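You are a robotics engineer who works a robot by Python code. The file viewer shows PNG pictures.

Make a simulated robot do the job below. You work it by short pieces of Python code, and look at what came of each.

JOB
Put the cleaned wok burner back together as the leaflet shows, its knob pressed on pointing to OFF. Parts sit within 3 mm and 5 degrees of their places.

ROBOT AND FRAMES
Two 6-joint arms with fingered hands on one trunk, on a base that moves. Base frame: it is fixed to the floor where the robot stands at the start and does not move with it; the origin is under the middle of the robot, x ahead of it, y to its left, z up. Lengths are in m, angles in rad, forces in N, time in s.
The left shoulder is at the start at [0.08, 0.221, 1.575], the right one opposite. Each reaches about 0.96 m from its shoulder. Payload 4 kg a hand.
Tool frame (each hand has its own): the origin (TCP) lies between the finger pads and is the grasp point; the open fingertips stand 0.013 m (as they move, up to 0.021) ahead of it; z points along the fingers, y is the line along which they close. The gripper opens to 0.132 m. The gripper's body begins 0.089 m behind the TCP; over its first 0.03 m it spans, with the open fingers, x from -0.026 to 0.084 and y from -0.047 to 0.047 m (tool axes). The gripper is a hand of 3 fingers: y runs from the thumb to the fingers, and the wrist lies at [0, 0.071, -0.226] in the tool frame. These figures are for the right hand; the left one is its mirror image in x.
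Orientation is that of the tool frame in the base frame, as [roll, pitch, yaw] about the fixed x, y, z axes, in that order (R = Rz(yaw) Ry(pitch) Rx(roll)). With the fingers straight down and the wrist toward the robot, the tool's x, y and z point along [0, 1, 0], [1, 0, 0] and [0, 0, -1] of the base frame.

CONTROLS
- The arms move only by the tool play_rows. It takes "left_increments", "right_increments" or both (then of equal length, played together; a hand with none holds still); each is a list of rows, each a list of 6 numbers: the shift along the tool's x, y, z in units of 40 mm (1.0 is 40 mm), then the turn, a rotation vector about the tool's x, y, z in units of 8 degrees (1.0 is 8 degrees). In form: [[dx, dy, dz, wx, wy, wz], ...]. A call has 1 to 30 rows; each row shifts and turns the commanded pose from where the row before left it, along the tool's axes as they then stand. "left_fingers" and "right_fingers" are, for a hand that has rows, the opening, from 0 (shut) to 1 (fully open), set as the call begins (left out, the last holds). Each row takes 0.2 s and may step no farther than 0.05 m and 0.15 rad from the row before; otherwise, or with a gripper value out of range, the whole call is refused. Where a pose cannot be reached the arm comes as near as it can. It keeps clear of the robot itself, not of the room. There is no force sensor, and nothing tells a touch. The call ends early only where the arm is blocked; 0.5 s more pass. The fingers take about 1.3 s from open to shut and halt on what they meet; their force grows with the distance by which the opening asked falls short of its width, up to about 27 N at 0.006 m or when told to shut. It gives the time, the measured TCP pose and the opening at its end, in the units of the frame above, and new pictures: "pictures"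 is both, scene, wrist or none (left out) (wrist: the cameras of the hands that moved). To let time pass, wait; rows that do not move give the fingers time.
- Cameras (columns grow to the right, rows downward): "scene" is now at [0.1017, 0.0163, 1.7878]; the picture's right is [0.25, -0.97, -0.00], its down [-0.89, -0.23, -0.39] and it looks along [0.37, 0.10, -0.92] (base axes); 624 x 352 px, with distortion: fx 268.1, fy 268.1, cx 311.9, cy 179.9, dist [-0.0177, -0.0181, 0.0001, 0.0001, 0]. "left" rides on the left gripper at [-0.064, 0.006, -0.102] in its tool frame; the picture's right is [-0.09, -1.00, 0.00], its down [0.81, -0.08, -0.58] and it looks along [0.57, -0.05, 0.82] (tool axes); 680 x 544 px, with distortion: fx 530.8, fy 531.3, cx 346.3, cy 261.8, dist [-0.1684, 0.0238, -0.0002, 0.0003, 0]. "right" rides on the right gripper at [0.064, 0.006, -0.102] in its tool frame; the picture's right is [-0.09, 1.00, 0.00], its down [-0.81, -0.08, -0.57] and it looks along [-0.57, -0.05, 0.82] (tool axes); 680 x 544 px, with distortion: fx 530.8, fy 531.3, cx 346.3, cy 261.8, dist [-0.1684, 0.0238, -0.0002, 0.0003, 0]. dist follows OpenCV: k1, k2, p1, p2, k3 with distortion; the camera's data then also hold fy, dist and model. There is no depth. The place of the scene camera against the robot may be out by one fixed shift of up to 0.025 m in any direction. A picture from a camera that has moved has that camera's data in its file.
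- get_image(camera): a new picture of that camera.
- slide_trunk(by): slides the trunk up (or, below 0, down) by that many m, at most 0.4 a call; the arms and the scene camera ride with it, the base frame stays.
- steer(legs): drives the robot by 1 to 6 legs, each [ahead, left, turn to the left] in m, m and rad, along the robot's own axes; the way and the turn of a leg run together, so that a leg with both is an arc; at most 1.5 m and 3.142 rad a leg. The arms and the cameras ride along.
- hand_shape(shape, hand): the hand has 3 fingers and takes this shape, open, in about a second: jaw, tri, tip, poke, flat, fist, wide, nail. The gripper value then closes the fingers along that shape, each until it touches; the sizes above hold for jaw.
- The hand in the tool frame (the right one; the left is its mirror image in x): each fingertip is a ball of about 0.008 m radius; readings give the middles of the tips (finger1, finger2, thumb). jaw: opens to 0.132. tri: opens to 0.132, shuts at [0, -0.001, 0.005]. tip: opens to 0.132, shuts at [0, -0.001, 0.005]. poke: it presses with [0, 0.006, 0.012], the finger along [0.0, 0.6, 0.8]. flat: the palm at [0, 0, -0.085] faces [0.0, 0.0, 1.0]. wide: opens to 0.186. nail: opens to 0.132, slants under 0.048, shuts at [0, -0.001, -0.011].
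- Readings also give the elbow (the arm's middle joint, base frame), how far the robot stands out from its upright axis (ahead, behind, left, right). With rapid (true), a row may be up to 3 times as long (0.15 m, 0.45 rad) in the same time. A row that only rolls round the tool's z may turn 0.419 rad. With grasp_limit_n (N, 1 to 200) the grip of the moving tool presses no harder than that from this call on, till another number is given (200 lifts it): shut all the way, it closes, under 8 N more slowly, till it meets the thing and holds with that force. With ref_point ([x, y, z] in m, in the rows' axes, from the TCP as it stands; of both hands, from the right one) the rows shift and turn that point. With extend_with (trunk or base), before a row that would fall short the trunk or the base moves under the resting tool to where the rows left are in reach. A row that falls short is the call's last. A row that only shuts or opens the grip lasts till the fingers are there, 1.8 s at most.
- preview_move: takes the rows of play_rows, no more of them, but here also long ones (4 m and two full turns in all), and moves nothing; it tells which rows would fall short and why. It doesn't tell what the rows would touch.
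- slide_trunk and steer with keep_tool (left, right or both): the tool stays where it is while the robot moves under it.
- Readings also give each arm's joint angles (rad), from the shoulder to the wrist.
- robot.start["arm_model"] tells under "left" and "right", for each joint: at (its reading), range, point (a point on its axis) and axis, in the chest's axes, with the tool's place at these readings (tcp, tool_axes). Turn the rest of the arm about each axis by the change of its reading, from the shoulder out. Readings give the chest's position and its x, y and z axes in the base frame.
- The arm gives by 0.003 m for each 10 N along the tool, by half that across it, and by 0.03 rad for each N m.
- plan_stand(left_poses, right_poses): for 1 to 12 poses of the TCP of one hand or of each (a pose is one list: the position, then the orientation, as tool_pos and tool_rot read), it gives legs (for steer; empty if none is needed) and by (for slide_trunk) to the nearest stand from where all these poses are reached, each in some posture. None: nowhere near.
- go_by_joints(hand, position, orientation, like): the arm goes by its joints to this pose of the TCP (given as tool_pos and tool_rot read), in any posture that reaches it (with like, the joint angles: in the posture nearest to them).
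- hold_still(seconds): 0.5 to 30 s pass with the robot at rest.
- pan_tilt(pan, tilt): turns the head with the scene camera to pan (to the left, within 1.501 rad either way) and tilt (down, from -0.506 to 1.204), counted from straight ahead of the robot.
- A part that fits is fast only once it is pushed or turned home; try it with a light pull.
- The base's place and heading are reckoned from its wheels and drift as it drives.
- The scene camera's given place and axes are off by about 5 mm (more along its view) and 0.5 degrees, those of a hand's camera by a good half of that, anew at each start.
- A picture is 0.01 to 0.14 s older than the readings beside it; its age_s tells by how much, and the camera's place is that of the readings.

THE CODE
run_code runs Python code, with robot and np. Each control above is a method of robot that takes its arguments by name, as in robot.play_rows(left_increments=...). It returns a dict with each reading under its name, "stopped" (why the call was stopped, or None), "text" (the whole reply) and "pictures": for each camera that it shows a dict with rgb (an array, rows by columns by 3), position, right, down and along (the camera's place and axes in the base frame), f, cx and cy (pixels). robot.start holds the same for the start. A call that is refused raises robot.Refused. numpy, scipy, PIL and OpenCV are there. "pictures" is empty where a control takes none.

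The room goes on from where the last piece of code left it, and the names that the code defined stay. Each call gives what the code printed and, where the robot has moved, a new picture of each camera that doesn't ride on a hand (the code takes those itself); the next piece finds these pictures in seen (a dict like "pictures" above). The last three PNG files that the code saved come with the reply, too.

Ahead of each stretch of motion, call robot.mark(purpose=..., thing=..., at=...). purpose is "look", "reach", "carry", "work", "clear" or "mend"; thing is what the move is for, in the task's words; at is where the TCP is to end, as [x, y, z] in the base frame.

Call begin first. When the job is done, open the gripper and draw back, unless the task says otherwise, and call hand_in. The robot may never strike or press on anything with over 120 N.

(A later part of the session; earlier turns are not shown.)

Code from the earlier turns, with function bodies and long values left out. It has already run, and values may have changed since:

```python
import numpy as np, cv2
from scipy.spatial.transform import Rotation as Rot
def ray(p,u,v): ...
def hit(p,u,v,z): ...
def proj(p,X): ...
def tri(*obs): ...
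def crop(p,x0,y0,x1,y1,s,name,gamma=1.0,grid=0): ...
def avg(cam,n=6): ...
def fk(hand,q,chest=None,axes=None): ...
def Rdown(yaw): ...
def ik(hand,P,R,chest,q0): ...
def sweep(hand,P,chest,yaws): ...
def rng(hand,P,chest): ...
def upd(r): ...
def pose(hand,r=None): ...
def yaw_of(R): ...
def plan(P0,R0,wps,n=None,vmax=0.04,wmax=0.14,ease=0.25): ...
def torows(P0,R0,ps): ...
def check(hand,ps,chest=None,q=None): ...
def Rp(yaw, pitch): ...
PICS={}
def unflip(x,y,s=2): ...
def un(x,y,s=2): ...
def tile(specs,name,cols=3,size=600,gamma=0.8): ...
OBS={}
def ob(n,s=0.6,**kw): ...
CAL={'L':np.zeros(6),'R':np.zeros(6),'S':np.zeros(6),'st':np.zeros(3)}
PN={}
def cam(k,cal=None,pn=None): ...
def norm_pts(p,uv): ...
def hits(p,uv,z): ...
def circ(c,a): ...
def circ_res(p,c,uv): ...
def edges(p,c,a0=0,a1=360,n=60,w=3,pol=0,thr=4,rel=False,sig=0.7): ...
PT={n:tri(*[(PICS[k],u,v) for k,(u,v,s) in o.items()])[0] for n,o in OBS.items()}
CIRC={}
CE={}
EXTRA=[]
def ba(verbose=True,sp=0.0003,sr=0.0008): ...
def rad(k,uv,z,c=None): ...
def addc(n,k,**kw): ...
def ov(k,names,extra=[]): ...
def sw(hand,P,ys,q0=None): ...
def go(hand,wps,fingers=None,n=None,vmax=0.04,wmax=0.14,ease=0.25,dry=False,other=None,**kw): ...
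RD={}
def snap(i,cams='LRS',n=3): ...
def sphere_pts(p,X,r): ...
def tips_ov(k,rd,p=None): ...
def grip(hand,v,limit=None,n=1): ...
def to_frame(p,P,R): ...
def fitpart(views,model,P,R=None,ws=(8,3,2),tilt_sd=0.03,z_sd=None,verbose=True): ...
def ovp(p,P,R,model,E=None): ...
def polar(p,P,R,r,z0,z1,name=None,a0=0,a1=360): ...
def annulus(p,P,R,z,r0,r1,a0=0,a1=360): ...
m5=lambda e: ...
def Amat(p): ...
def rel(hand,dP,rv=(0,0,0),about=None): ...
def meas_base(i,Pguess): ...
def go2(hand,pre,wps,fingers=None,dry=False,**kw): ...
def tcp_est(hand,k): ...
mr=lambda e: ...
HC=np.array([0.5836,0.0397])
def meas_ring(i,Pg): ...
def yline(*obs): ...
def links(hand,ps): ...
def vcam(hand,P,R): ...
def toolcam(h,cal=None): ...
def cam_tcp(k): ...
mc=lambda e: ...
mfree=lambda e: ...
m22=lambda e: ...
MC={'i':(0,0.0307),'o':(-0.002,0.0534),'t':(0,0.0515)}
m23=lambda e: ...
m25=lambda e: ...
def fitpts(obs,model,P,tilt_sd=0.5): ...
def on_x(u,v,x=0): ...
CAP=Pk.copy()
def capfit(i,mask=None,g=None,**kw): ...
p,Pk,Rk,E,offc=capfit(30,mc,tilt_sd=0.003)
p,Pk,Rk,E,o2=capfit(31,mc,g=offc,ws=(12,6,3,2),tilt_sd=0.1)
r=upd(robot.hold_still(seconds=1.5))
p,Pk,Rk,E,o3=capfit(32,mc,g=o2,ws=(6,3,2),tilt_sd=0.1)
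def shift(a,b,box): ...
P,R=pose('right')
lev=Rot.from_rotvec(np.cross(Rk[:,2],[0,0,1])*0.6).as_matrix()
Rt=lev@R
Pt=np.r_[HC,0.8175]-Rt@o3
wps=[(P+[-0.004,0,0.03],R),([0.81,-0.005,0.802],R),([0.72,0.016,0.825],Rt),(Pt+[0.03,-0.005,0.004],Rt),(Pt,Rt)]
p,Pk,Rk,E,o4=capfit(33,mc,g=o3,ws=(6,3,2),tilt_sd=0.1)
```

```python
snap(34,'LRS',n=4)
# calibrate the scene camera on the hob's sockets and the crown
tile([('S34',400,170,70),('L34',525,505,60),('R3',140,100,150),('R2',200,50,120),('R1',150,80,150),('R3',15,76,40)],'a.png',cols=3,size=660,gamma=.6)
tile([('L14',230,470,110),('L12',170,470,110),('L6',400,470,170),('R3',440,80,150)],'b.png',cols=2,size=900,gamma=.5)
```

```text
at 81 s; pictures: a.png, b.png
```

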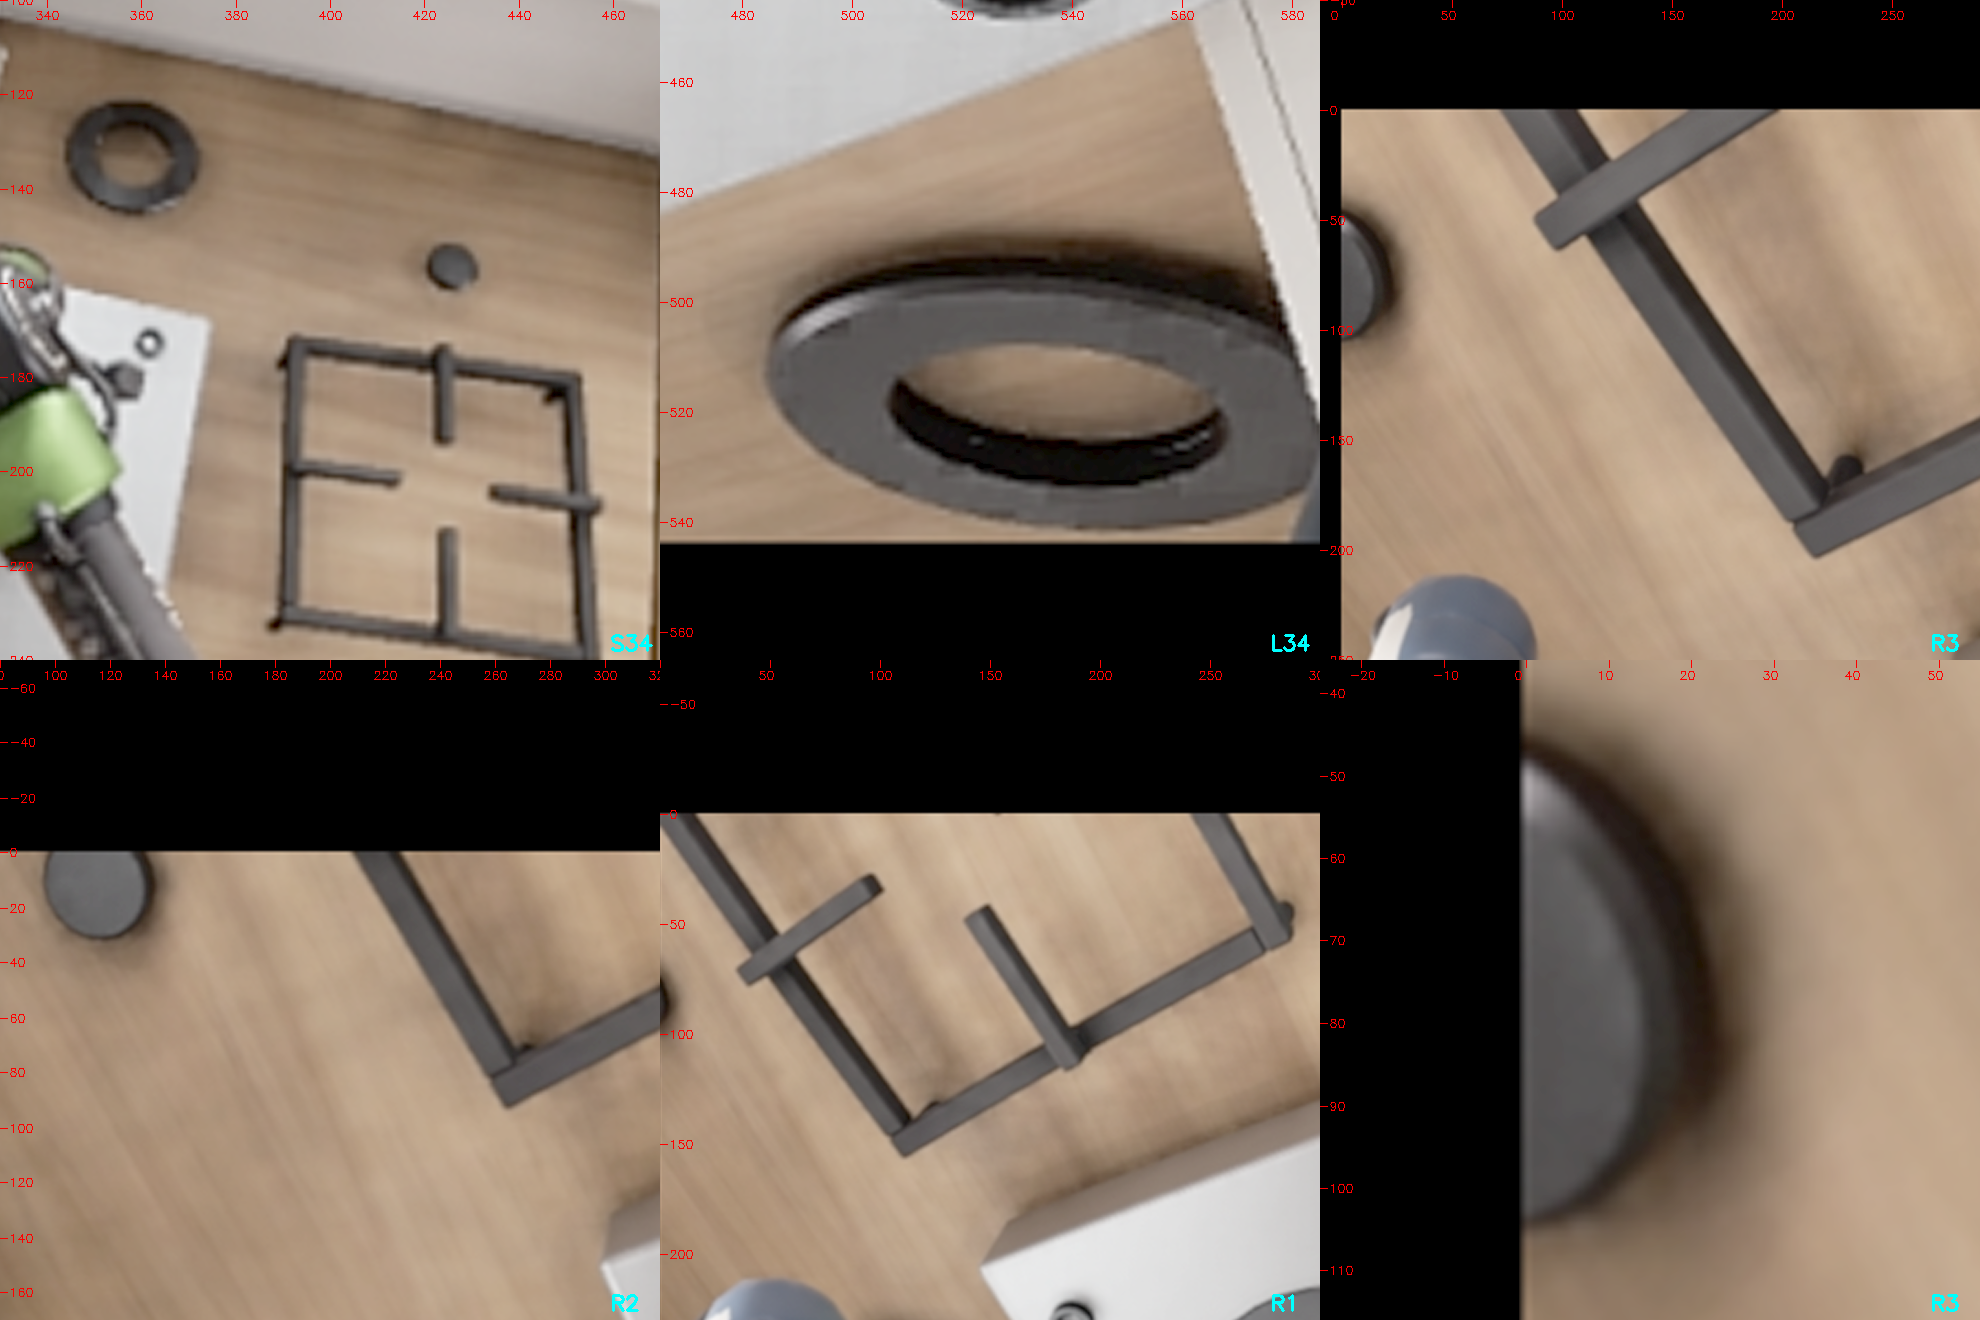

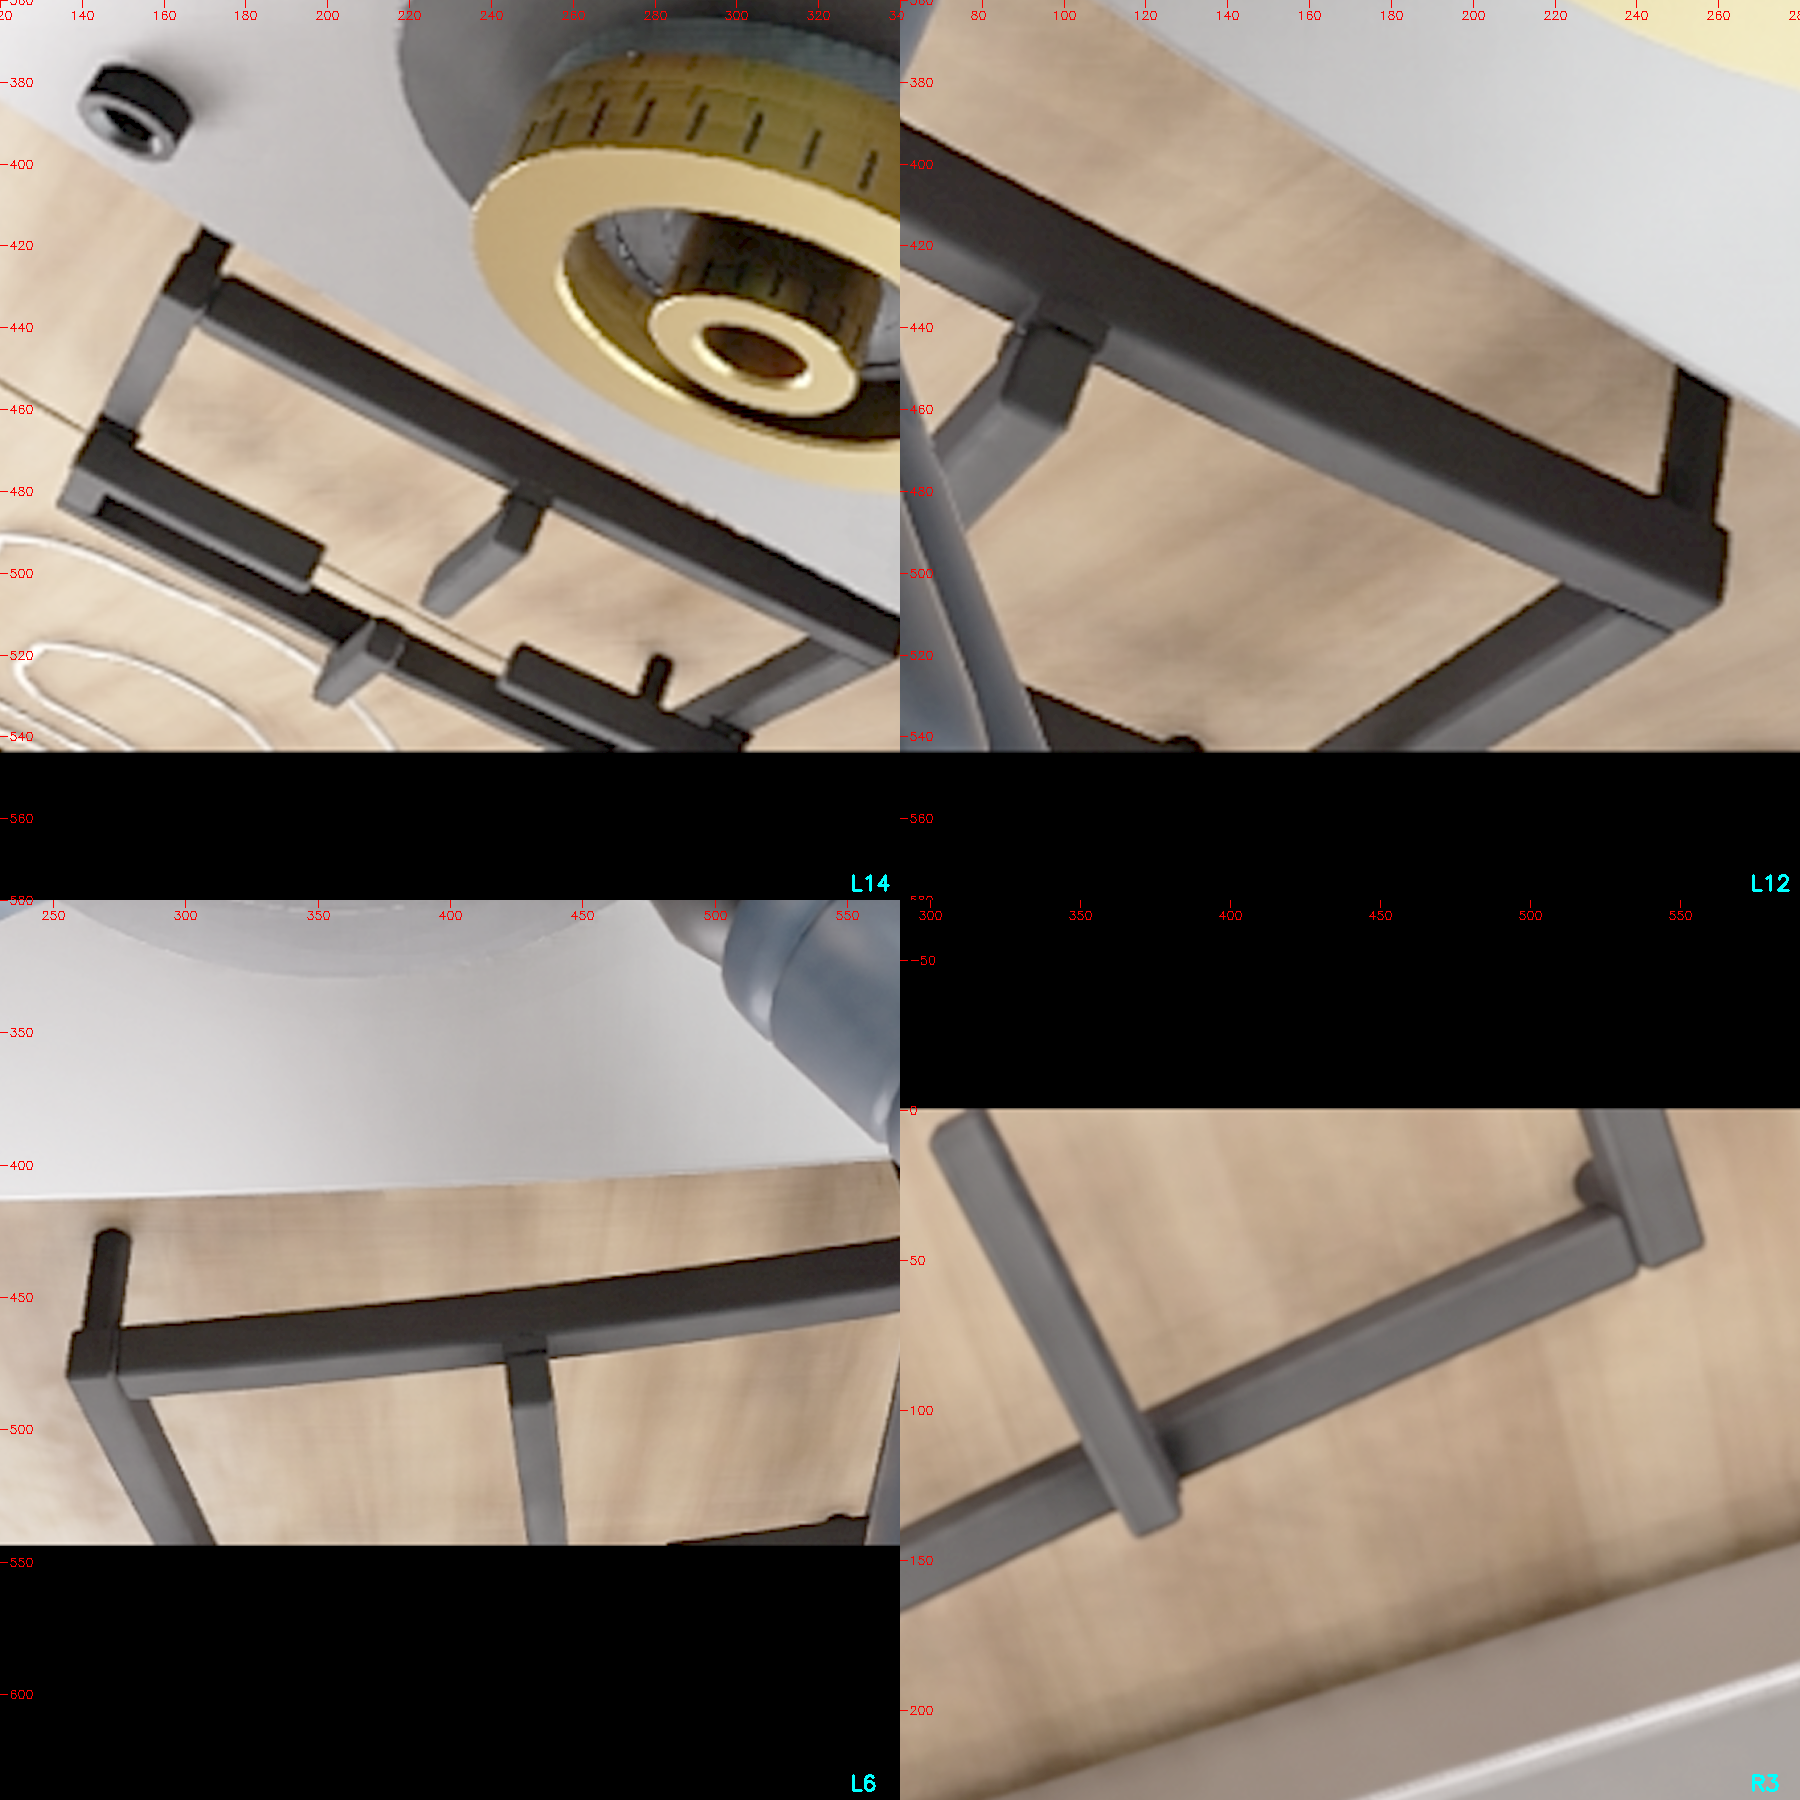

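```python
ob('tBL',s=1,R3=(215.5,203),R2=(264.5,93),R1=(111.5,155.5),L12=(261,507))
ob('tFL',s=1,R3=(558,45),L6=(256,480),L14=(160,431))
ob('aB1',s=1,R3=(93,55.5),R1=(37.5,74.5))
ob('aL0',s=1,R3=(310,5),R1=(144,44.5),L14=(227,508))
ob('aL1',s=1,R3=(376,139),R1=(188,113.5),L6=(430,489),L14=(245,494),L12=(93,461))
ob('sBL',R34=(166.3,398.5),s=1.2)
for n in OBS:
    if n not in PT: PT[n]=tri(*[(cam(k),u,v) for k,(u,v,s) in OBS[n].items()])[0]
CIRC['crown']=np.r_[HC,0.800,0.0168];CIRC['ring']=np.r_[HC,0.796,0.0497]
EXTRA.append(lambda pt,ci,cal:np.r_[(ci['crown'][3]-ci['btopo'][3])/1e-4,(ci['ring'][3]-ci['ringo'][3])/1e-4])
for it in range(2):
    w=6-4*it
    addc('crown','R34',w=w,a0=-100,a1=100,rel=True,pol=-1);addc('ring','R34',w=w,a0=-120,a1=120,rel=True,pol=-1)
    addc('crown','L14',w=3,pol=-1);addc('ring','L14',w=3,a0=-90,a1=90,rel=True)
    e=edges(cam('R34'),CIRC['disc'],w=w,pol=1,n=120);CE['disc']['R34']=e[e[:,1]<120]
    ba(verbose=False,sp=0.0007,sr=0.001)
for k in['L','R']: print(k,(CAL[k]*1e3).round(1))
for k in PT: print(k,PT[k].round(4))
for k in['disc','crown','ring']: print(k,CIRC[k].round(4),[ (kk,round(float(circ_res(cam(kk),CIRC[k],e).std()),2)) for kk,e in CE[k].items()])
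print((PN['R34']*1e3).round(1))
# ring cap now
Pk,Rk,E=fitpart([(cam('L34'),[('i',dict(a0=110,a1=250,rel=True,pol=-1,wmax=4)),('i',dict(a0=-60,a1=60,rel=True,pol=1,wmax=4))],None)],MC,CAP,tilt_sd=0.001,z_sd=0.0002)
Pk0,_,_=fitpart([(cam('L28'),[('i',dict(a0=110,a1=250,rel=True,pol=-1,wmax=4)),('i',dict(a0=-60,a1=60,rel=True,pol=1,wmax=4))],lambda e:e[:,0]>515)],MC,CAP,tilt_sd=0.001,z_sd=0.0002)
CAP2=CAP+(Pk-Pk0)*[1,1,0];print('cap now',CAP2)
MS={'t':(0,0.018),'o':(-0.002,0.020)}
for z in[0.718,0.7195,0.721]:
    print(z,rad('R2',[(96,10),(116,31.5),(132,14),(101,24),(128,26),(97.5,1)],z).round(4),rad('R3',[(15,80),(9,62),(11,96),(2,103)],z).round(4))
```

```text
L [-0.9  1.4  2.1 -0.9  3.4 -0.7]
R [-1.   2.2 -0.5  0.3  2.7  2.7]
jet [0.5833 0.0398 0.7884]
ign [0.5835 0.0144 0.7935]
ign0 [0.5835 0.0143 0.7712]
spin [0.4262 0.0388 0.7833]
sBR [ 0.6816 -0.0578  0.7762]
sFR [ 0.4856 -0.0583  0.7763]
sFL [0.4851 0.1374 0.7759]
sBL [0.681  0.138  0.7764]
leaf [0.7496 0.5168 0.7178]
hBL [0.7111 0.178  0.7676]
hBR [ 0.7119 -0.0974  0.766 ]
hFR [ 0.3912 -0.0997  0.766 ]
btop [0.619  0.3722 0.7399]
ringc [0.4689 0.2949 0.7266]
tBL [ 0.722  -0.1561  0.7536]
tFL [ 0.5177 -0.1785  0.7538]
aB1 [ 0.7301 -0.2588  0.7764]
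aL0 [ 0.627  -0.2389  0.7685]
aL1 [ 0.6198 -0.1674  0.7705]
disc [0.5834 0.0399 0.7691 0.075 ] [('R1', 0.15), ('R2', 0.32), ('R3', 0.36), ('L6', 0.34), ('R10', 0.32), ('L12', 0.17), ('L14', 0.58), ('R34', 0.4)]
crown [0.5838 0.0398 0.8008 0.017 ] [('R34', 0.12), ('L14', 0.21)]
ring [0.5844 0.0398 0.7968 0.0499] [('R34', 0.22), ('L14', 0.14)]
[-0.7 -0.6 -0.5 -0.2  0.3 -0.1]
part [ 0.8698 -0.0253  0.719 ] axis deg [-0.  0.] [('i', 41, -0.11, 0.16), ('i', 60, -0.1, 0.11)]
part [ 0.8663 -0.0216  0.7189] axis deg [-0.  0.] [('i', 42, -0.1, 0.11), ('i', 53, -0.1, 0.19)]
cap now [ 0.86572351 -0.02161895  0.71894461]
0.718 [ 0.8318 -0.2755  0.718   0.0182] [ 0.8328 -0.2764  0.718   0.0188]
0.7195 [ 0.8311 -0.2755  0.7195  0.0182] [ 0.8316 -0.2764  0.7195  0.0187]
0.721 [ 0.8304 -0.2755  0.721   0.0181] [ 0.8305 -0.2763  0.721   0.0186]
at 81 s; pictures: none, as the robot has not moved
```

```python
import inspect
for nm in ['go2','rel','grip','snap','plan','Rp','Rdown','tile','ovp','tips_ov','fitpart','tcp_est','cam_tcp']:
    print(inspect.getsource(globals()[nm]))
print(mc)
from PIL import Image
def sv(keys,name,sc=1):
    ims=[np.asarray(cam(k)['rgb']) for k in keys]
    h=max(i.shape[0] for i in ims)
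    im=np.hstack([np.pad(i,((0,h-i.shape[0]),(0,0),(0,0))) for i in ims]).astype(float)
    im=(255*(np.clip(im,0,255)/255)**0.8).astype(np.uint8)
    Image.fromarray(im).resize((int(im.shape[1]*sc),int(im.shape[0]*sc)),Image.LANCZOS).save(name)
sv(['R31','R32','R33'],'a.png')
sv(['L34','R34','S34'],'b.png')
```

```text
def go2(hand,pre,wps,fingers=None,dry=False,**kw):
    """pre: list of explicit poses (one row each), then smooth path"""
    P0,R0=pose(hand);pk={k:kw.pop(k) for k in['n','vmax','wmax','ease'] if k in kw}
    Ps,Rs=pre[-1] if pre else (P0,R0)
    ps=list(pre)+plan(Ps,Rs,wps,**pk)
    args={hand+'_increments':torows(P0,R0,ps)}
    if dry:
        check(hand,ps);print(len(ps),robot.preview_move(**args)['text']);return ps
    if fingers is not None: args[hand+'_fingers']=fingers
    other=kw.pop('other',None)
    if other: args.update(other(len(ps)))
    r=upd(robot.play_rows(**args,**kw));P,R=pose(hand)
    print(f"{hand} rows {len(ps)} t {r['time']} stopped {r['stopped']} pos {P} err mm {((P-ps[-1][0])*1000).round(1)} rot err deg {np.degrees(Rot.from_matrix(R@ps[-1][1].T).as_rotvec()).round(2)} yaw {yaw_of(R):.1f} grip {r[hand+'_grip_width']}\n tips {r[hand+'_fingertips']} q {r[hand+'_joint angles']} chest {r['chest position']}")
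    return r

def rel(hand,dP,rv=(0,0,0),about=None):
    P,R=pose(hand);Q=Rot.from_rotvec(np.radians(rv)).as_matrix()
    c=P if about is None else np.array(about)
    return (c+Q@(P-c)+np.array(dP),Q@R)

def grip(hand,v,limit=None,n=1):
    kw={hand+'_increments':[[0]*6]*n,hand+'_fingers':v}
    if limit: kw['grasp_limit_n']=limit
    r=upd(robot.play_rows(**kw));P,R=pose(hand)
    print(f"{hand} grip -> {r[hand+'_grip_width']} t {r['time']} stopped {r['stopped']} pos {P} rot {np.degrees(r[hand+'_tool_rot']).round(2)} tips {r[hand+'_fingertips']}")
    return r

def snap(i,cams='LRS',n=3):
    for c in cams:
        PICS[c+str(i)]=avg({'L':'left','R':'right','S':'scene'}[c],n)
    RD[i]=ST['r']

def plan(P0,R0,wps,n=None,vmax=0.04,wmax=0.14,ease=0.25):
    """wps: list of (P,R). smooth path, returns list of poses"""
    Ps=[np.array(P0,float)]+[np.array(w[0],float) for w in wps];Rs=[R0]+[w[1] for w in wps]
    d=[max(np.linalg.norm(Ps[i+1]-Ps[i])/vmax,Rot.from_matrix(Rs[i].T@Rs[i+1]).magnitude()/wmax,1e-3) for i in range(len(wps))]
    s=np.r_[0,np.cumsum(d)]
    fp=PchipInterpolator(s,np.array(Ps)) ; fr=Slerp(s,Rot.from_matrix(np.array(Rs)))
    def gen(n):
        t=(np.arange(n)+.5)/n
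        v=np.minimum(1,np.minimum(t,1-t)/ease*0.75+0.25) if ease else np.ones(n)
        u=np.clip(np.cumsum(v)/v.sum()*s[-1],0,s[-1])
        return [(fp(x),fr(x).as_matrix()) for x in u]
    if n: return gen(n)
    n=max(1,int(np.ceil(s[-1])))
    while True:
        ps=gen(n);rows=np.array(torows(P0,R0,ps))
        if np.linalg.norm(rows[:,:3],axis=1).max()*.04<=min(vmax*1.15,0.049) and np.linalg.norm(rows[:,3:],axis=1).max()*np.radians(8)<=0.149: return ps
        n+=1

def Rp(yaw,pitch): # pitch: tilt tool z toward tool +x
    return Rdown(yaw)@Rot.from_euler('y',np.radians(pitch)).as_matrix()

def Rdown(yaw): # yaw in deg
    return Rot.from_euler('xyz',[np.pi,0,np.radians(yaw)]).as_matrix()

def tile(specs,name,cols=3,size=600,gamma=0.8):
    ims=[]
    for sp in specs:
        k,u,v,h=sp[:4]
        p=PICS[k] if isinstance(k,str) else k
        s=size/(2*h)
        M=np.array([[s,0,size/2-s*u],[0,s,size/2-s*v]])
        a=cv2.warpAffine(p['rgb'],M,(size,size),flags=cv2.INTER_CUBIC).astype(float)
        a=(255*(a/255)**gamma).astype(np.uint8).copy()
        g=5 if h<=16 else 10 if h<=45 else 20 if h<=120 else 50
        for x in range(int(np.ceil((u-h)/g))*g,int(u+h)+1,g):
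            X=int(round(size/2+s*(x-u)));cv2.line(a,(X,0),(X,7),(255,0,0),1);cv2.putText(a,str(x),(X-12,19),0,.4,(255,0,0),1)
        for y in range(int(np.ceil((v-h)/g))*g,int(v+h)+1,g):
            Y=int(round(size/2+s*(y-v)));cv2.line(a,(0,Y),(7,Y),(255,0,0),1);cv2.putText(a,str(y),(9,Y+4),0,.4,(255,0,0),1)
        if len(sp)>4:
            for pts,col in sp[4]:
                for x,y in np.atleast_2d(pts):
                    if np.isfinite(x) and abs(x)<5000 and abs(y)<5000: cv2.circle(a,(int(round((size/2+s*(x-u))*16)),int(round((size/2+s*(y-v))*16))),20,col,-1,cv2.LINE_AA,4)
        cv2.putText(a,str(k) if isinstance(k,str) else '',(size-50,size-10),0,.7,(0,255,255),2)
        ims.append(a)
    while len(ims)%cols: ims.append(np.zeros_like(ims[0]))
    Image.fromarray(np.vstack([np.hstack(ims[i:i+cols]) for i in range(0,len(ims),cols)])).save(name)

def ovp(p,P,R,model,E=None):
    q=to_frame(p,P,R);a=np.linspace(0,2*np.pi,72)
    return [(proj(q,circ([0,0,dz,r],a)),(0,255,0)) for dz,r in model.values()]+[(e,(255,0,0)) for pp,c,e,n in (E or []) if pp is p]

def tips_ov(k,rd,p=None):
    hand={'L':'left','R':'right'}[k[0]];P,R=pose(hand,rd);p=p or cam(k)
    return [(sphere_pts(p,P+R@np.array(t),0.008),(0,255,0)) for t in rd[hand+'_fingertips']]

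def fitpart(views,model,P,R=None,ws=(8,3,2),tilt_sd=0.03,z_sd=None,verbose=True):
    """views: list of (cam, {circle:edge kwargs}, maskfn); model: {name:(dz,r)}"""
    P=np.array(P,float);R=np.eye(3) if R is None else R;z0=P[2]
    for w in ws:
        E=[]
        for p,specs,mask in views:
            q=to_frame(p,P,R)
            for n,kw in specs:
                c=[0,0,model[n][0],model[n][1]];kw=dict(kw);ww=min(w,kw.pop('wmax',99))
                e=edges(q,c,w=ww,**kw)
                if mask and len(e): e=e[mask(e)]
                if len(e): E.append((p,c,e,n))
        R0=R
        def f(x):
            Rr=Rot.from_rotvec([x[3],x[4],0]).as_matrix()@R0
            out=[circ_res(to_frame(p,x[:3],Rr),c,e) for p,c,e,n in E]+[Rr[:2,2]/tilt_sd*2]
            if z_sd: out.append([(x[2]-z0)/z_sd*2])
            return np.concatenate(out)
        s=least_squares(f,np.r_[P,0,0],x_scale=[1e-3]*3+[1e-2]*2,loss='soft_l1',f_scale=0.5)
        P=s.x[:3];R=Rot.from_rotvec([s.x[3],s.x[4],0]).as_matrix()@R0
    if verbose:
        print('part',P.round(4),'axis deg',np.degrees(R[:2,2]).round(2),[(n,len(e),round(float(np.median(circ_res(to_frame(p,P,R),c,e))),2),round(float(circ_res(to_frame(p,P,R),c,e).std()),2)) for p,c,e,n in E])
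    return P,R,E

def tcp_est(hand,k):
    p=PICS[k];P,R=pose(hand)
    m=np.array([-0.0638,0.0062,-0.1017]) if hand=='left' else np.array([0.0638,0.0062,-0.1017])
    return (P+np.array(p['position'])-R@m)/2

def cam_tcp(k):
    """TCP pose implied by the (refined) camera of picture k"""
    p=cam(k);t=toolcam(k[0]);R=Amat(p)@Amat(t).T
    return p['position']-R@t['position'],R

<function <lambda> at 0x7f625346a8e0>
at 81 s; pictures: b.png
```

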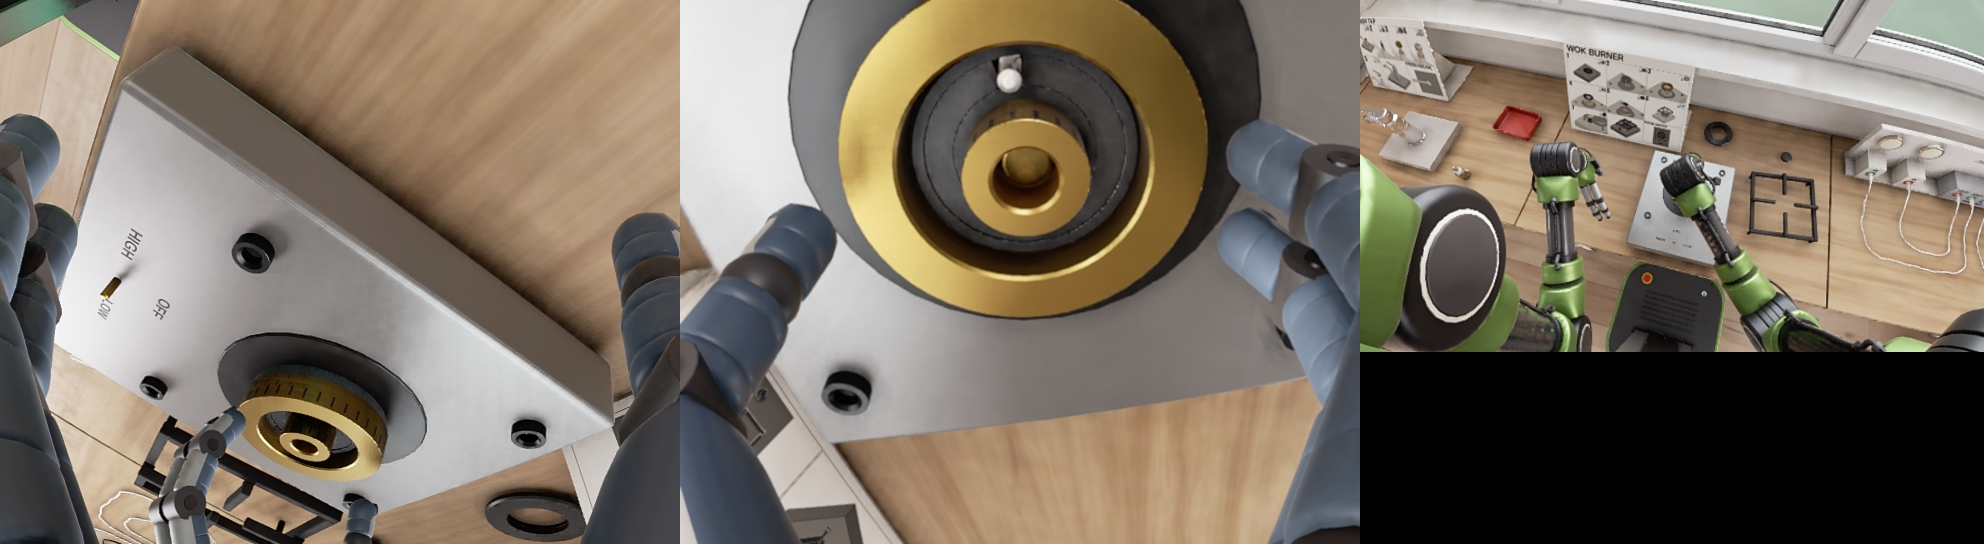

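View /a.png

```text
The path /a.png does not exist. Please provide a valid path.
```

```python
import os;print(os.getcwd())
for i in range(22,35):
    if i in RD:
        r=RD[i];print(i,r['time'],r['right_shape'],r['right_tool_pos'],np.degrees(r['right_tool_rot']).round(1),r['right_grip_width'],r['right_fingertips'])
sv(['R31','R32','R33'],'a2.png')
sv(['R25','R26','R27'],'a3.png')
```

```text
/workdir/runs/start0
22 54.3 jaw [0.8254, -0.0117, 0.7293] [179.3  -0.2 -99.8] 0.0341 [[0.0116, 0.02, 0.0026], [-0.0119, 0.0205, 0.0019], [0.0002, -0.0148, -0.0009]]
23 62.8 nail [0.8235, -0.0091, 0.749] [ 179.9   -0.1 -100.2] 0.038 [[0.0117, 0.0268, -0.0111], [-0.0126, 0.0273, -0.0111], [-0.0006, -0.0278, -0.0118]]
24 64.6 nail [0.8228, -0.0095, 0.7073] [-179.7    0.1  -99.8] 0.0387 [[0.0117, 0.0268, -0.0111], [-0.0126, 0.0273, -0.0111], [0.0002, -0.0269, -0.0123]]
25 65.4 nail [0.8244, -0.0086, 0.7082] [-179.3    0.2  -99.9] 0.0239 [[0.0115, 0.0186, -0.011], [-0.0118, 0.0195, -0.0105], [0.0002, -0.0206, -0.0127]]
26 67.0 nail [0.8208, -0.0093, 0.723] [-179.9    0.1  -99.8] 0.0163 [[0.012, 0.015, -0.0123], [-0.0121, 0.0135, -0.0114], [0.0006, -0.0148, -0.0152]]
27 67.0 nail [0.8208, -0.0093, 0.723] [-179.9    0.1  -99.8] 0.0163 [[0.012, 0.015, -0.0123], [-0.0121, 0.0135, -0.0114], [0.0006, -0.0148, -0.0152]]
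28 71.5 jaw [0.8632, -0.0165, 0.7512] [179.6  -0.1 -98.2] 0.1305 [[0.0121, 0.0741, 0.0058], [-0.012, 0.073, 0.0063], [0.0002, -0.0723, 0.005]]
29 73.1 jaw [0.8637, -0.0174, 0.7235] [179.3   0.  -95.1] 0.115 [[0.0117, 0.0643, 0.0065], [-0.012, 0.0648, 0.0049], [0.0002, -0.0674, 0.0035]]
30 74.1 jaw [0.8646, -0.015, 0.7224] [179.3   0.  -95.1] 0.1037 [[0.0117, 0.0592, 0.006], [-0.0118, 0.0587, 0.0063], [-0.0001, -0.06, 0.004]]
31 75.5 jaw [0.8625, -0.0175, 0.729] [178.8   0.1 -95. ] 0.1037 [[0.0116, 0.0581, 0.006], [-0.012, 0.058, 0.0054], [0.0004, -0.0591, 0.0051]]
32 77.0 jaw [0.8627, -0.0175, 0.7291] [178.8   0.1 -95. ] 0.1037 [[0.0116, 0.0581, 0.006], [-0.012, 0.058, 0.0054], [0.0004, -0.0591, 0.0051]]
33 80.9 jaw [0.5845, 0.0406, 0.8236] [179.3  -0.2 -95.1] 0.0932 [[0.0122, 0.054, 0.0039], [-0.0113, 0.054, 0.0054], [0.0006, -0.056, 0.0038]]
34 80.9 jaw [0.5845, 0.0406, 0.8236] [179.3  -0.2 -95.1] 0.0932 [[0.0122, 0.054, 0.0039], [-0.0113, 0.054, 0.0054], [0.0006, -0.056, 0.0038]]
at 81 s; pictures: none, as the robot has not moved
```

View /workdir/runs/start0/a2.png

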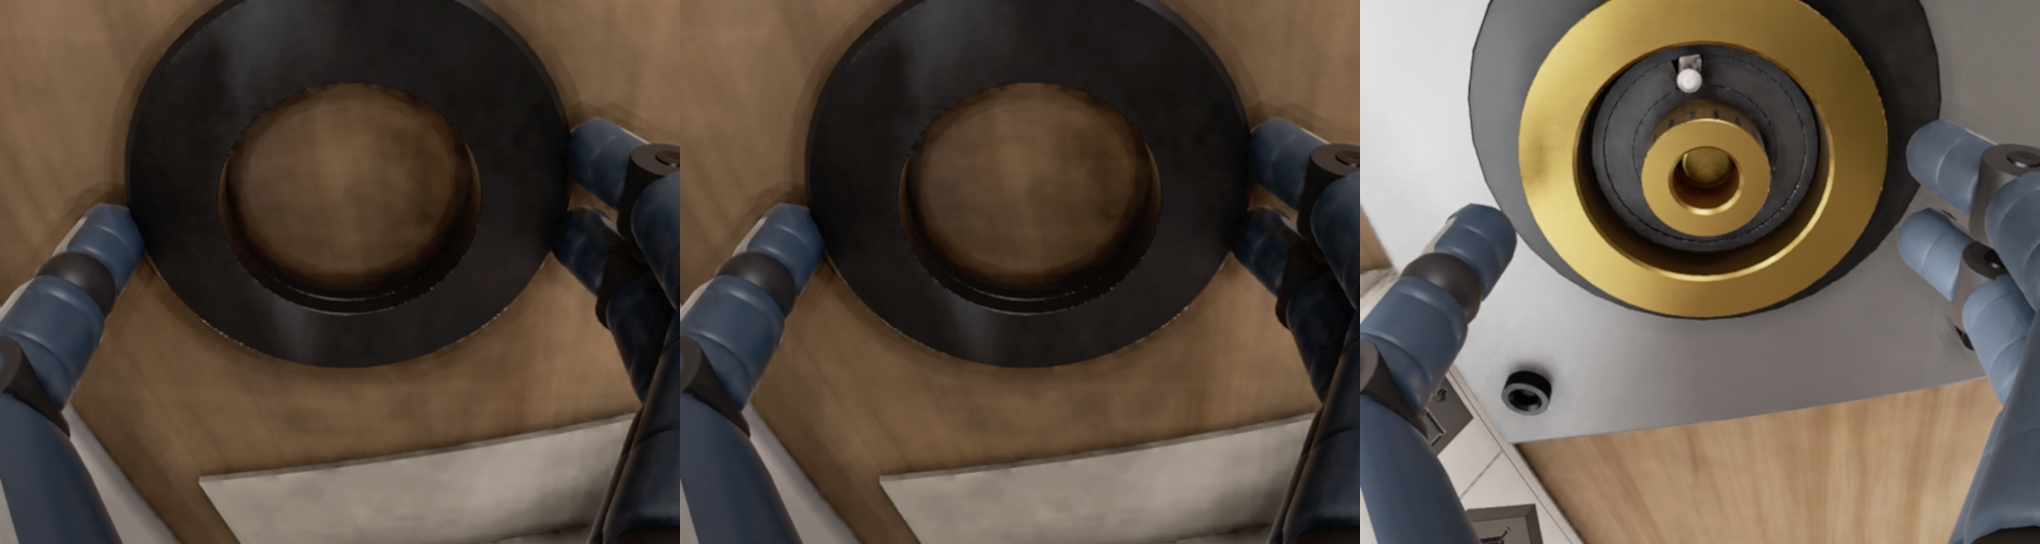

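View /workdir/runs/start0/a3.png

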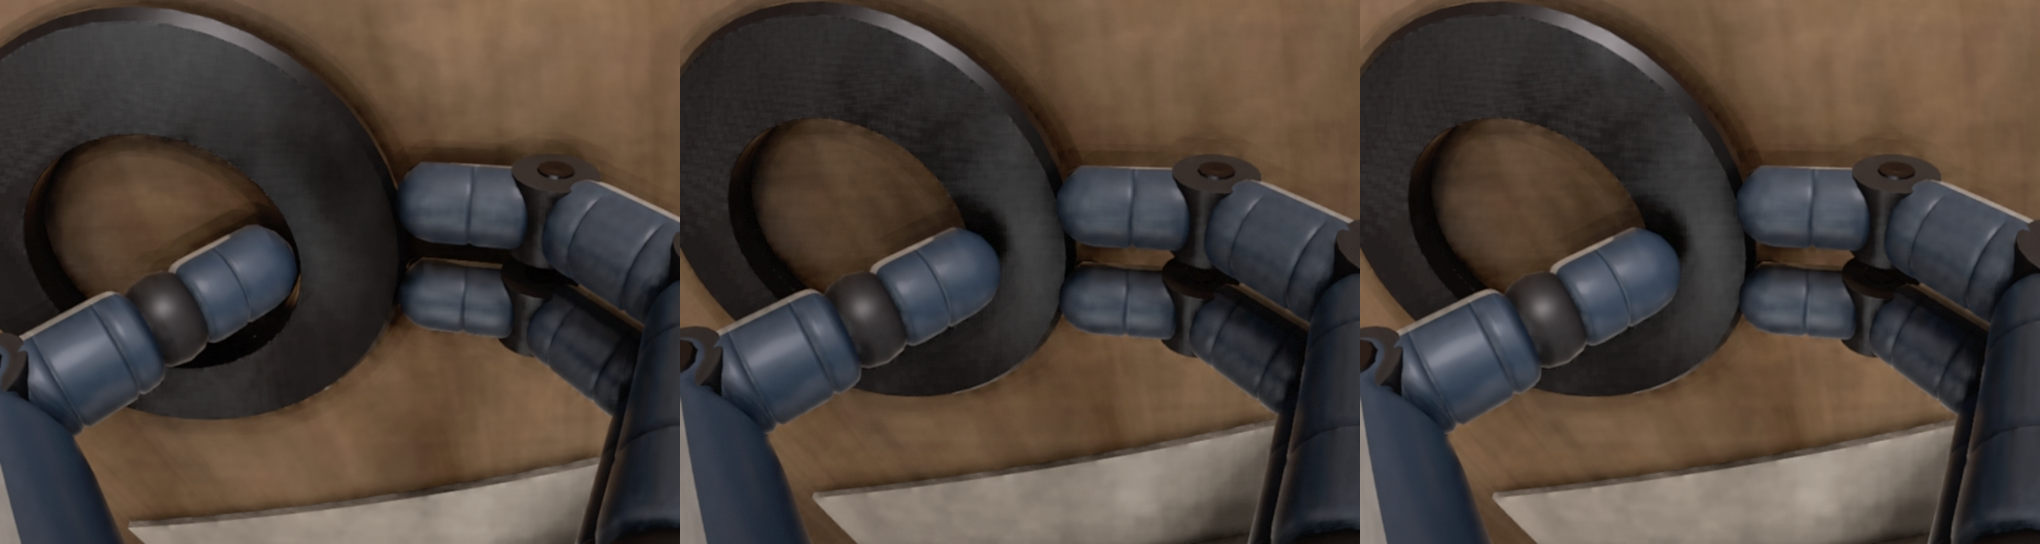

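```python
S=np.array([0.8311,-0.2758,0.7195])
def Rr(yaw,pitch=0,roll=0): return Rdown(yaw)@Rot.from_euler('y',np.radians(pitch)).as_matrix()@Rot.from_euler('x',np.radians(roll)).as_matrix()
print(np.degrees(Rot.from_matrix(Rr(265,0,-1.2)).as_euler('xyz')))
d=np.array([np.cos(np.radians(70)),np.sin(np.radians(70)),0])
C0=S+0.080*d;C1=S+0.030*d
print(C0,C1)
wp=[([0.78,-0.008,0.815],Rr(265,0,-.7)),([CAP2[0],CAP2[1],0.752],Rr(265,0,-1.0)),([CAP2[0],CAP2[1],0.722],Rr(265,0,-1.2)),([C0[0],C0[1],0.722],Rr(250,0,-1.2)),([C1[0],C1[1],0.7285],Rr(250,8.3,-1.2))]
ps=go('right',wp,dry=True,vmax=0.048)
p=cam('S34');print(proj(p,S[None]),proj(p,CAP2[None]))
u,v=proj(p,S[None])[0];u2,v2=proj(p,CAP2[None])[0]
tile([(p,u,v,16,ovp(p,S,np.eye(3),MS)),(p,u2,v2,24,ovp(p,CAP2,np.eye(3),MC))],'a.png',cols=2)
```

```text
[178.8   0.  -95. ]
[ 0.85846161 -0.20062459  0.7195    ] [ 0.8413606  -0.24760922  0.7195    ]
right 0 [0.597 0.037 0.824] -95 [-0.75  0.02  0.    1.83 -0.5  -1.38 -2.32] 0.0
right 3 [0.67  0.017 0.822] -95 [-0.6   0.13  0.    1.69 -0.43 -1.29 -2.44] 0.0
right 6 [ 0.772 -0.006  0.816] -95 [-0.45  0.34  0.    1.39 -0.36 -1.14 -2.55] 0.0
right 9 [ 0.865 -0.022  0.757] -95 [-0.36  0.66  0.    0.7  -0.4  -0.76 -2.49] 0.0
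right 12 [ 0.865 -0.071  0.722] -101 [-0.28  0.67  0.    0.57 -0.48 -0.68 -2.37] 0.0
right 15 [ 0.859 -0.197  0.722] -110 [-0.08  0.54  0.    0.8  -0.39 -0.74 -2.51] 0.0
right 18 [ 0.841 -0.248  0.728] -110 [-0.05  0.5   0.    0.87 -0.49 -0.83 -2.57] 0.0
19 every row is in reach
right fingertips at the last pose, as now bent (base frame): [[0.787, -0.24, 0.727], [0.795, -0.217, 0.724], [0.895, -0.266, 0.724]]
[[428.71247853 153.2482825 ]] [[361.84334142 130.4765175 ]]
at 81 s; pictures: scene, a.png
```

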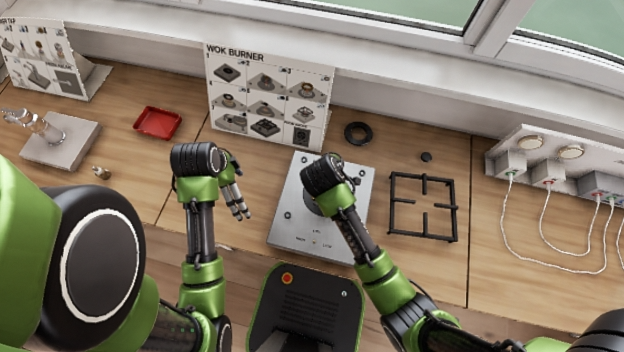

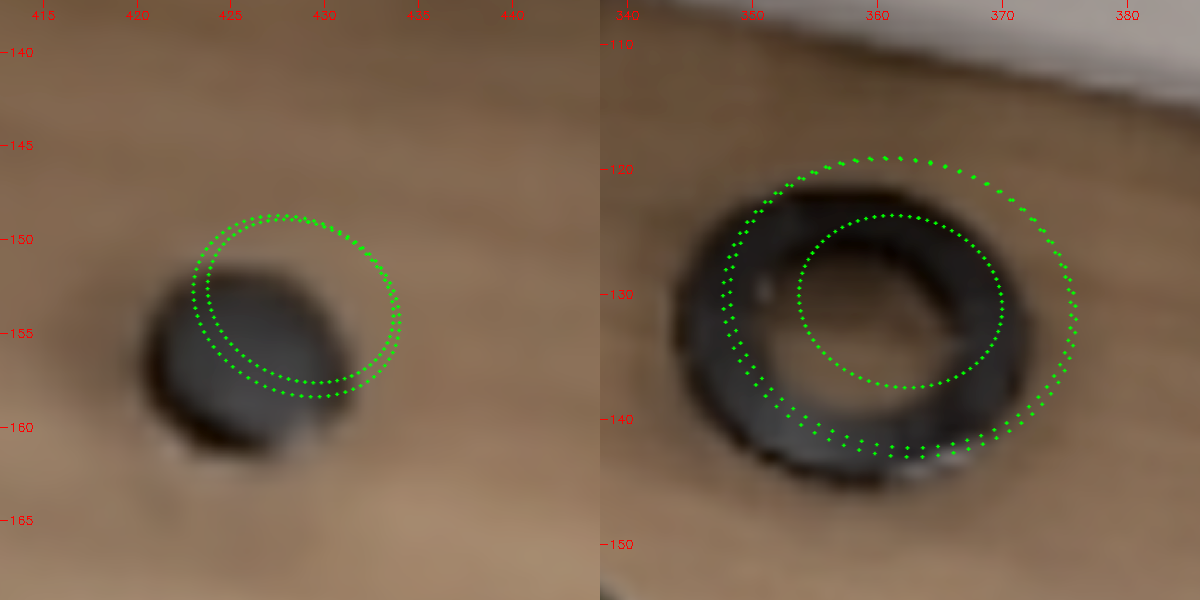

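```python
robot.mark(purpose='mend',thing='ring cap',at=[float(CAP2[0]),float(CAP2[1]),0.722])
r=go('right',[([0.78,-0.008,0.815],Rr(265,0,-.7)),([CAP2[0],CAP2[1],0.748],Rr(265,0,-1.0))],fingers=1.0)
snap(35,'LR')
p,Pk,Rk,E,g=capfit(35,mask=mc,g=cam_tcp('R35')[1].T@(CAP2-cam_tcp('R35')[0]),z_sd=0.002)
tile([(p,340,240,300,ovp(p,Pk,Rk,MC,E))],'a.png',cols=1,size=900)
```

```text
right rows 9 t 83.4 stopped None pos [ 0.8658 -0.0206  0.7467] err mm [ 0.1  1.  -1.3] rot err deg [-0.34  0.04  0.12] yaw -94.9 grip 0.1316
 tips [[0.012, 0.0744, 0.0064], [-0.0117, 0.0738, 0.0046], [0.0002, -0.0755, 0.0044]] q [-0.363, 0.661, 0.0, 0.668, -0.422, -0.745, -2.47] chest [0.1752, 0.0025, 1.3653]
part [ 0.8669 -0.021   0.7199] axis deg [0.33 0.29] [('o', 97, -0.01, 0.53)]
 cap top in tool [-1.  -1.5 27.3] tcp [ 0.8658 -0.0217  0.7472] ['r 76.7 z 21.9', 'r 75.8 z 23.7', 'r 74.3 z 21.9'] [178.99  -0.34 -94.88]
at 83 s; pictures: scene, a.png
```

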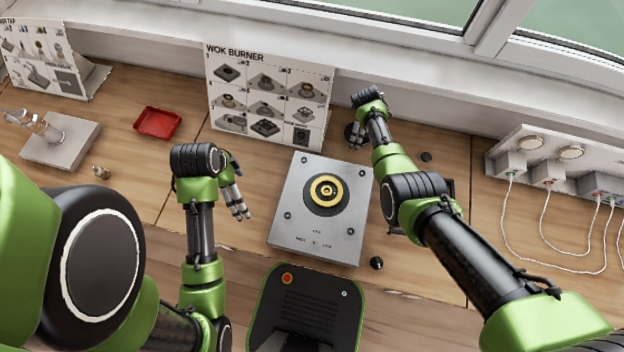

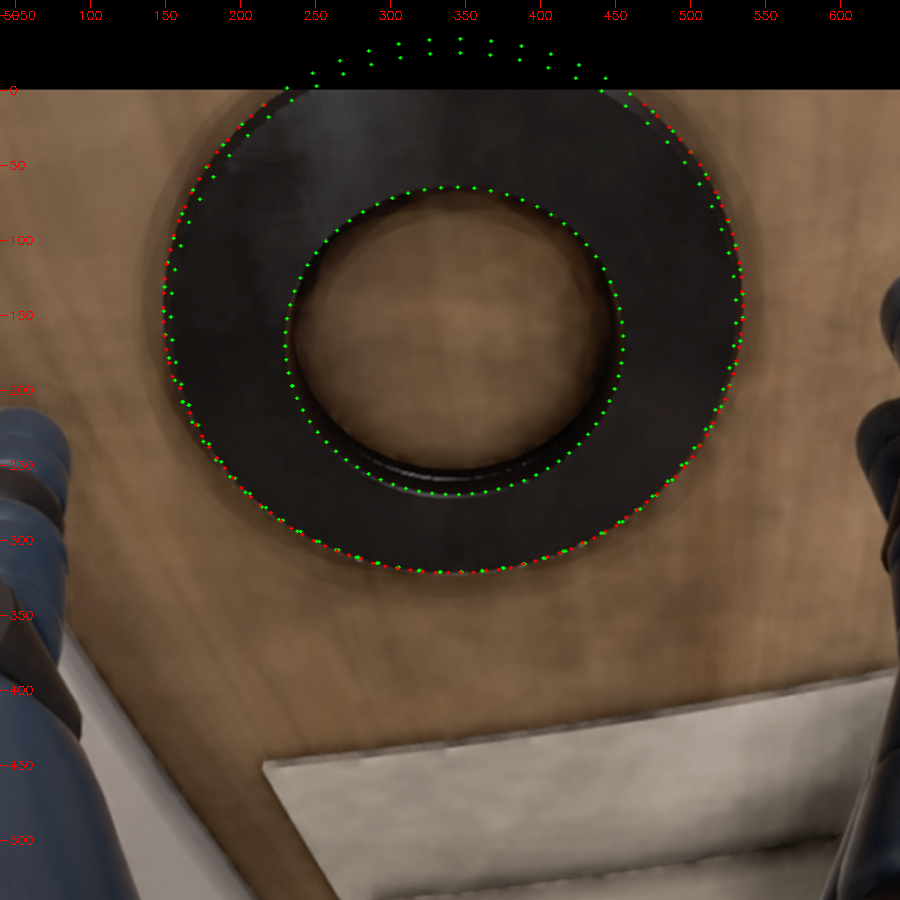

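```python
for i in [29,30,31]:
    capfit(i,mask=mc,g=np.array([0,0,0.003]))
```

```text
part [ 0.8623 -0.0173  0.72  ] axis deg [-0.12 -1.18] [('o', 78, -0.1, 0.66)]
 cap top in tool [0.5 0.8 3.2] tcp [ 0.8631 -0.0169  0.7232] ['r 64.6 z -2.1', 'r 65.3 z -1.0', 'r 68.2 z -1.3'] [179.28   0.   -95.05]
part [ 0.8637 -0.017   0.72  ] axis deg [-0.16 -0.78] [('o', 77, -0.03, 0.62)]
 cap top in tool [1.1 0.5 4.1] tcp [ 0.8643 -0.016   0.7241] ['r 59.7 z -1.0', 'r 59.6 z -1.6', 'r 60.5 z -0.7'] [179.34   0.   -95.05]
part [ 0.8596 -0.0191  0.7236] axis deg [ 0.47 -1.07] [('o', 80, 0.06, 0.66)]
 cap top in tool [1.2 0.4 5.2] tcp [ 0.8603 -0.0179  0.7287] ['r 58.6 z 0.2', 'r 59.1 z 0.4', 'r 59.5 z -0.8'] [178.76   0.11 -95.  ]
at 83 s; pictures: none, as the robot has not moved
```

```python
P,R=pose('right')
r=go('right',[(P+np.array([0.0018,0.0004,-0.0243]),Rr(265,0,-1.0))],fingers=0.88,n=4)
r=grip('right',0.71,limit=6,n=1)
snap(36,'LR')
p,Pk,Rk,E,g=capfit(36,mask=mc,g=np.array([0,0,0.003]))
tile([(p,340,240,300,ovp(p,Pk,Rk,MC,E))],'a.png',cols=1,size=900)
```

```text
right rows 4 t 84.7 stopped None pos [ 0.8696 -0.0197  0.7237] err mm [2.  0.5 1.3] rot err deg [ 0.05 -0.11  0.06] yaw -94.9 grip 0.1153
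 tips [[0.0121, 0.0643, 0.0065], [-0.0117, 0.0643, 0.0061], [0.0005, -0.0642, 0.004]] q [-0.36, 0.766, 0.0, 0.396, -0.51, -0.59, -2.351] chest [0.1752, 0.0026, 1.3653]
right grip -> 0.0997 t 86.0 stopped None pos [ 0.87   -0.0195  0.7237] rot [179.22   0.   -95.05] tips [[0.0128, 0.0576, 0.0062], [-0.0125, 0.0567, 0.0046], [-0.0003, -0.0603, 0.0032]]
part [ 0.8703 -0.0221  0.72  ] axis deg [-0.27 -0.96] [('o', 79, -0.01, 0.67)]
 cap top in tool [ 1.  -0.8  4.3] tcp [ 0.8696 -0.021   0.7242] ['r 59.6 z -0.7', 'r 59.0 z 0.4', 'r 59.5 z -0.0'] [179.22   0.   -95.05]
at 86 s; pictures: scene, a.png
```

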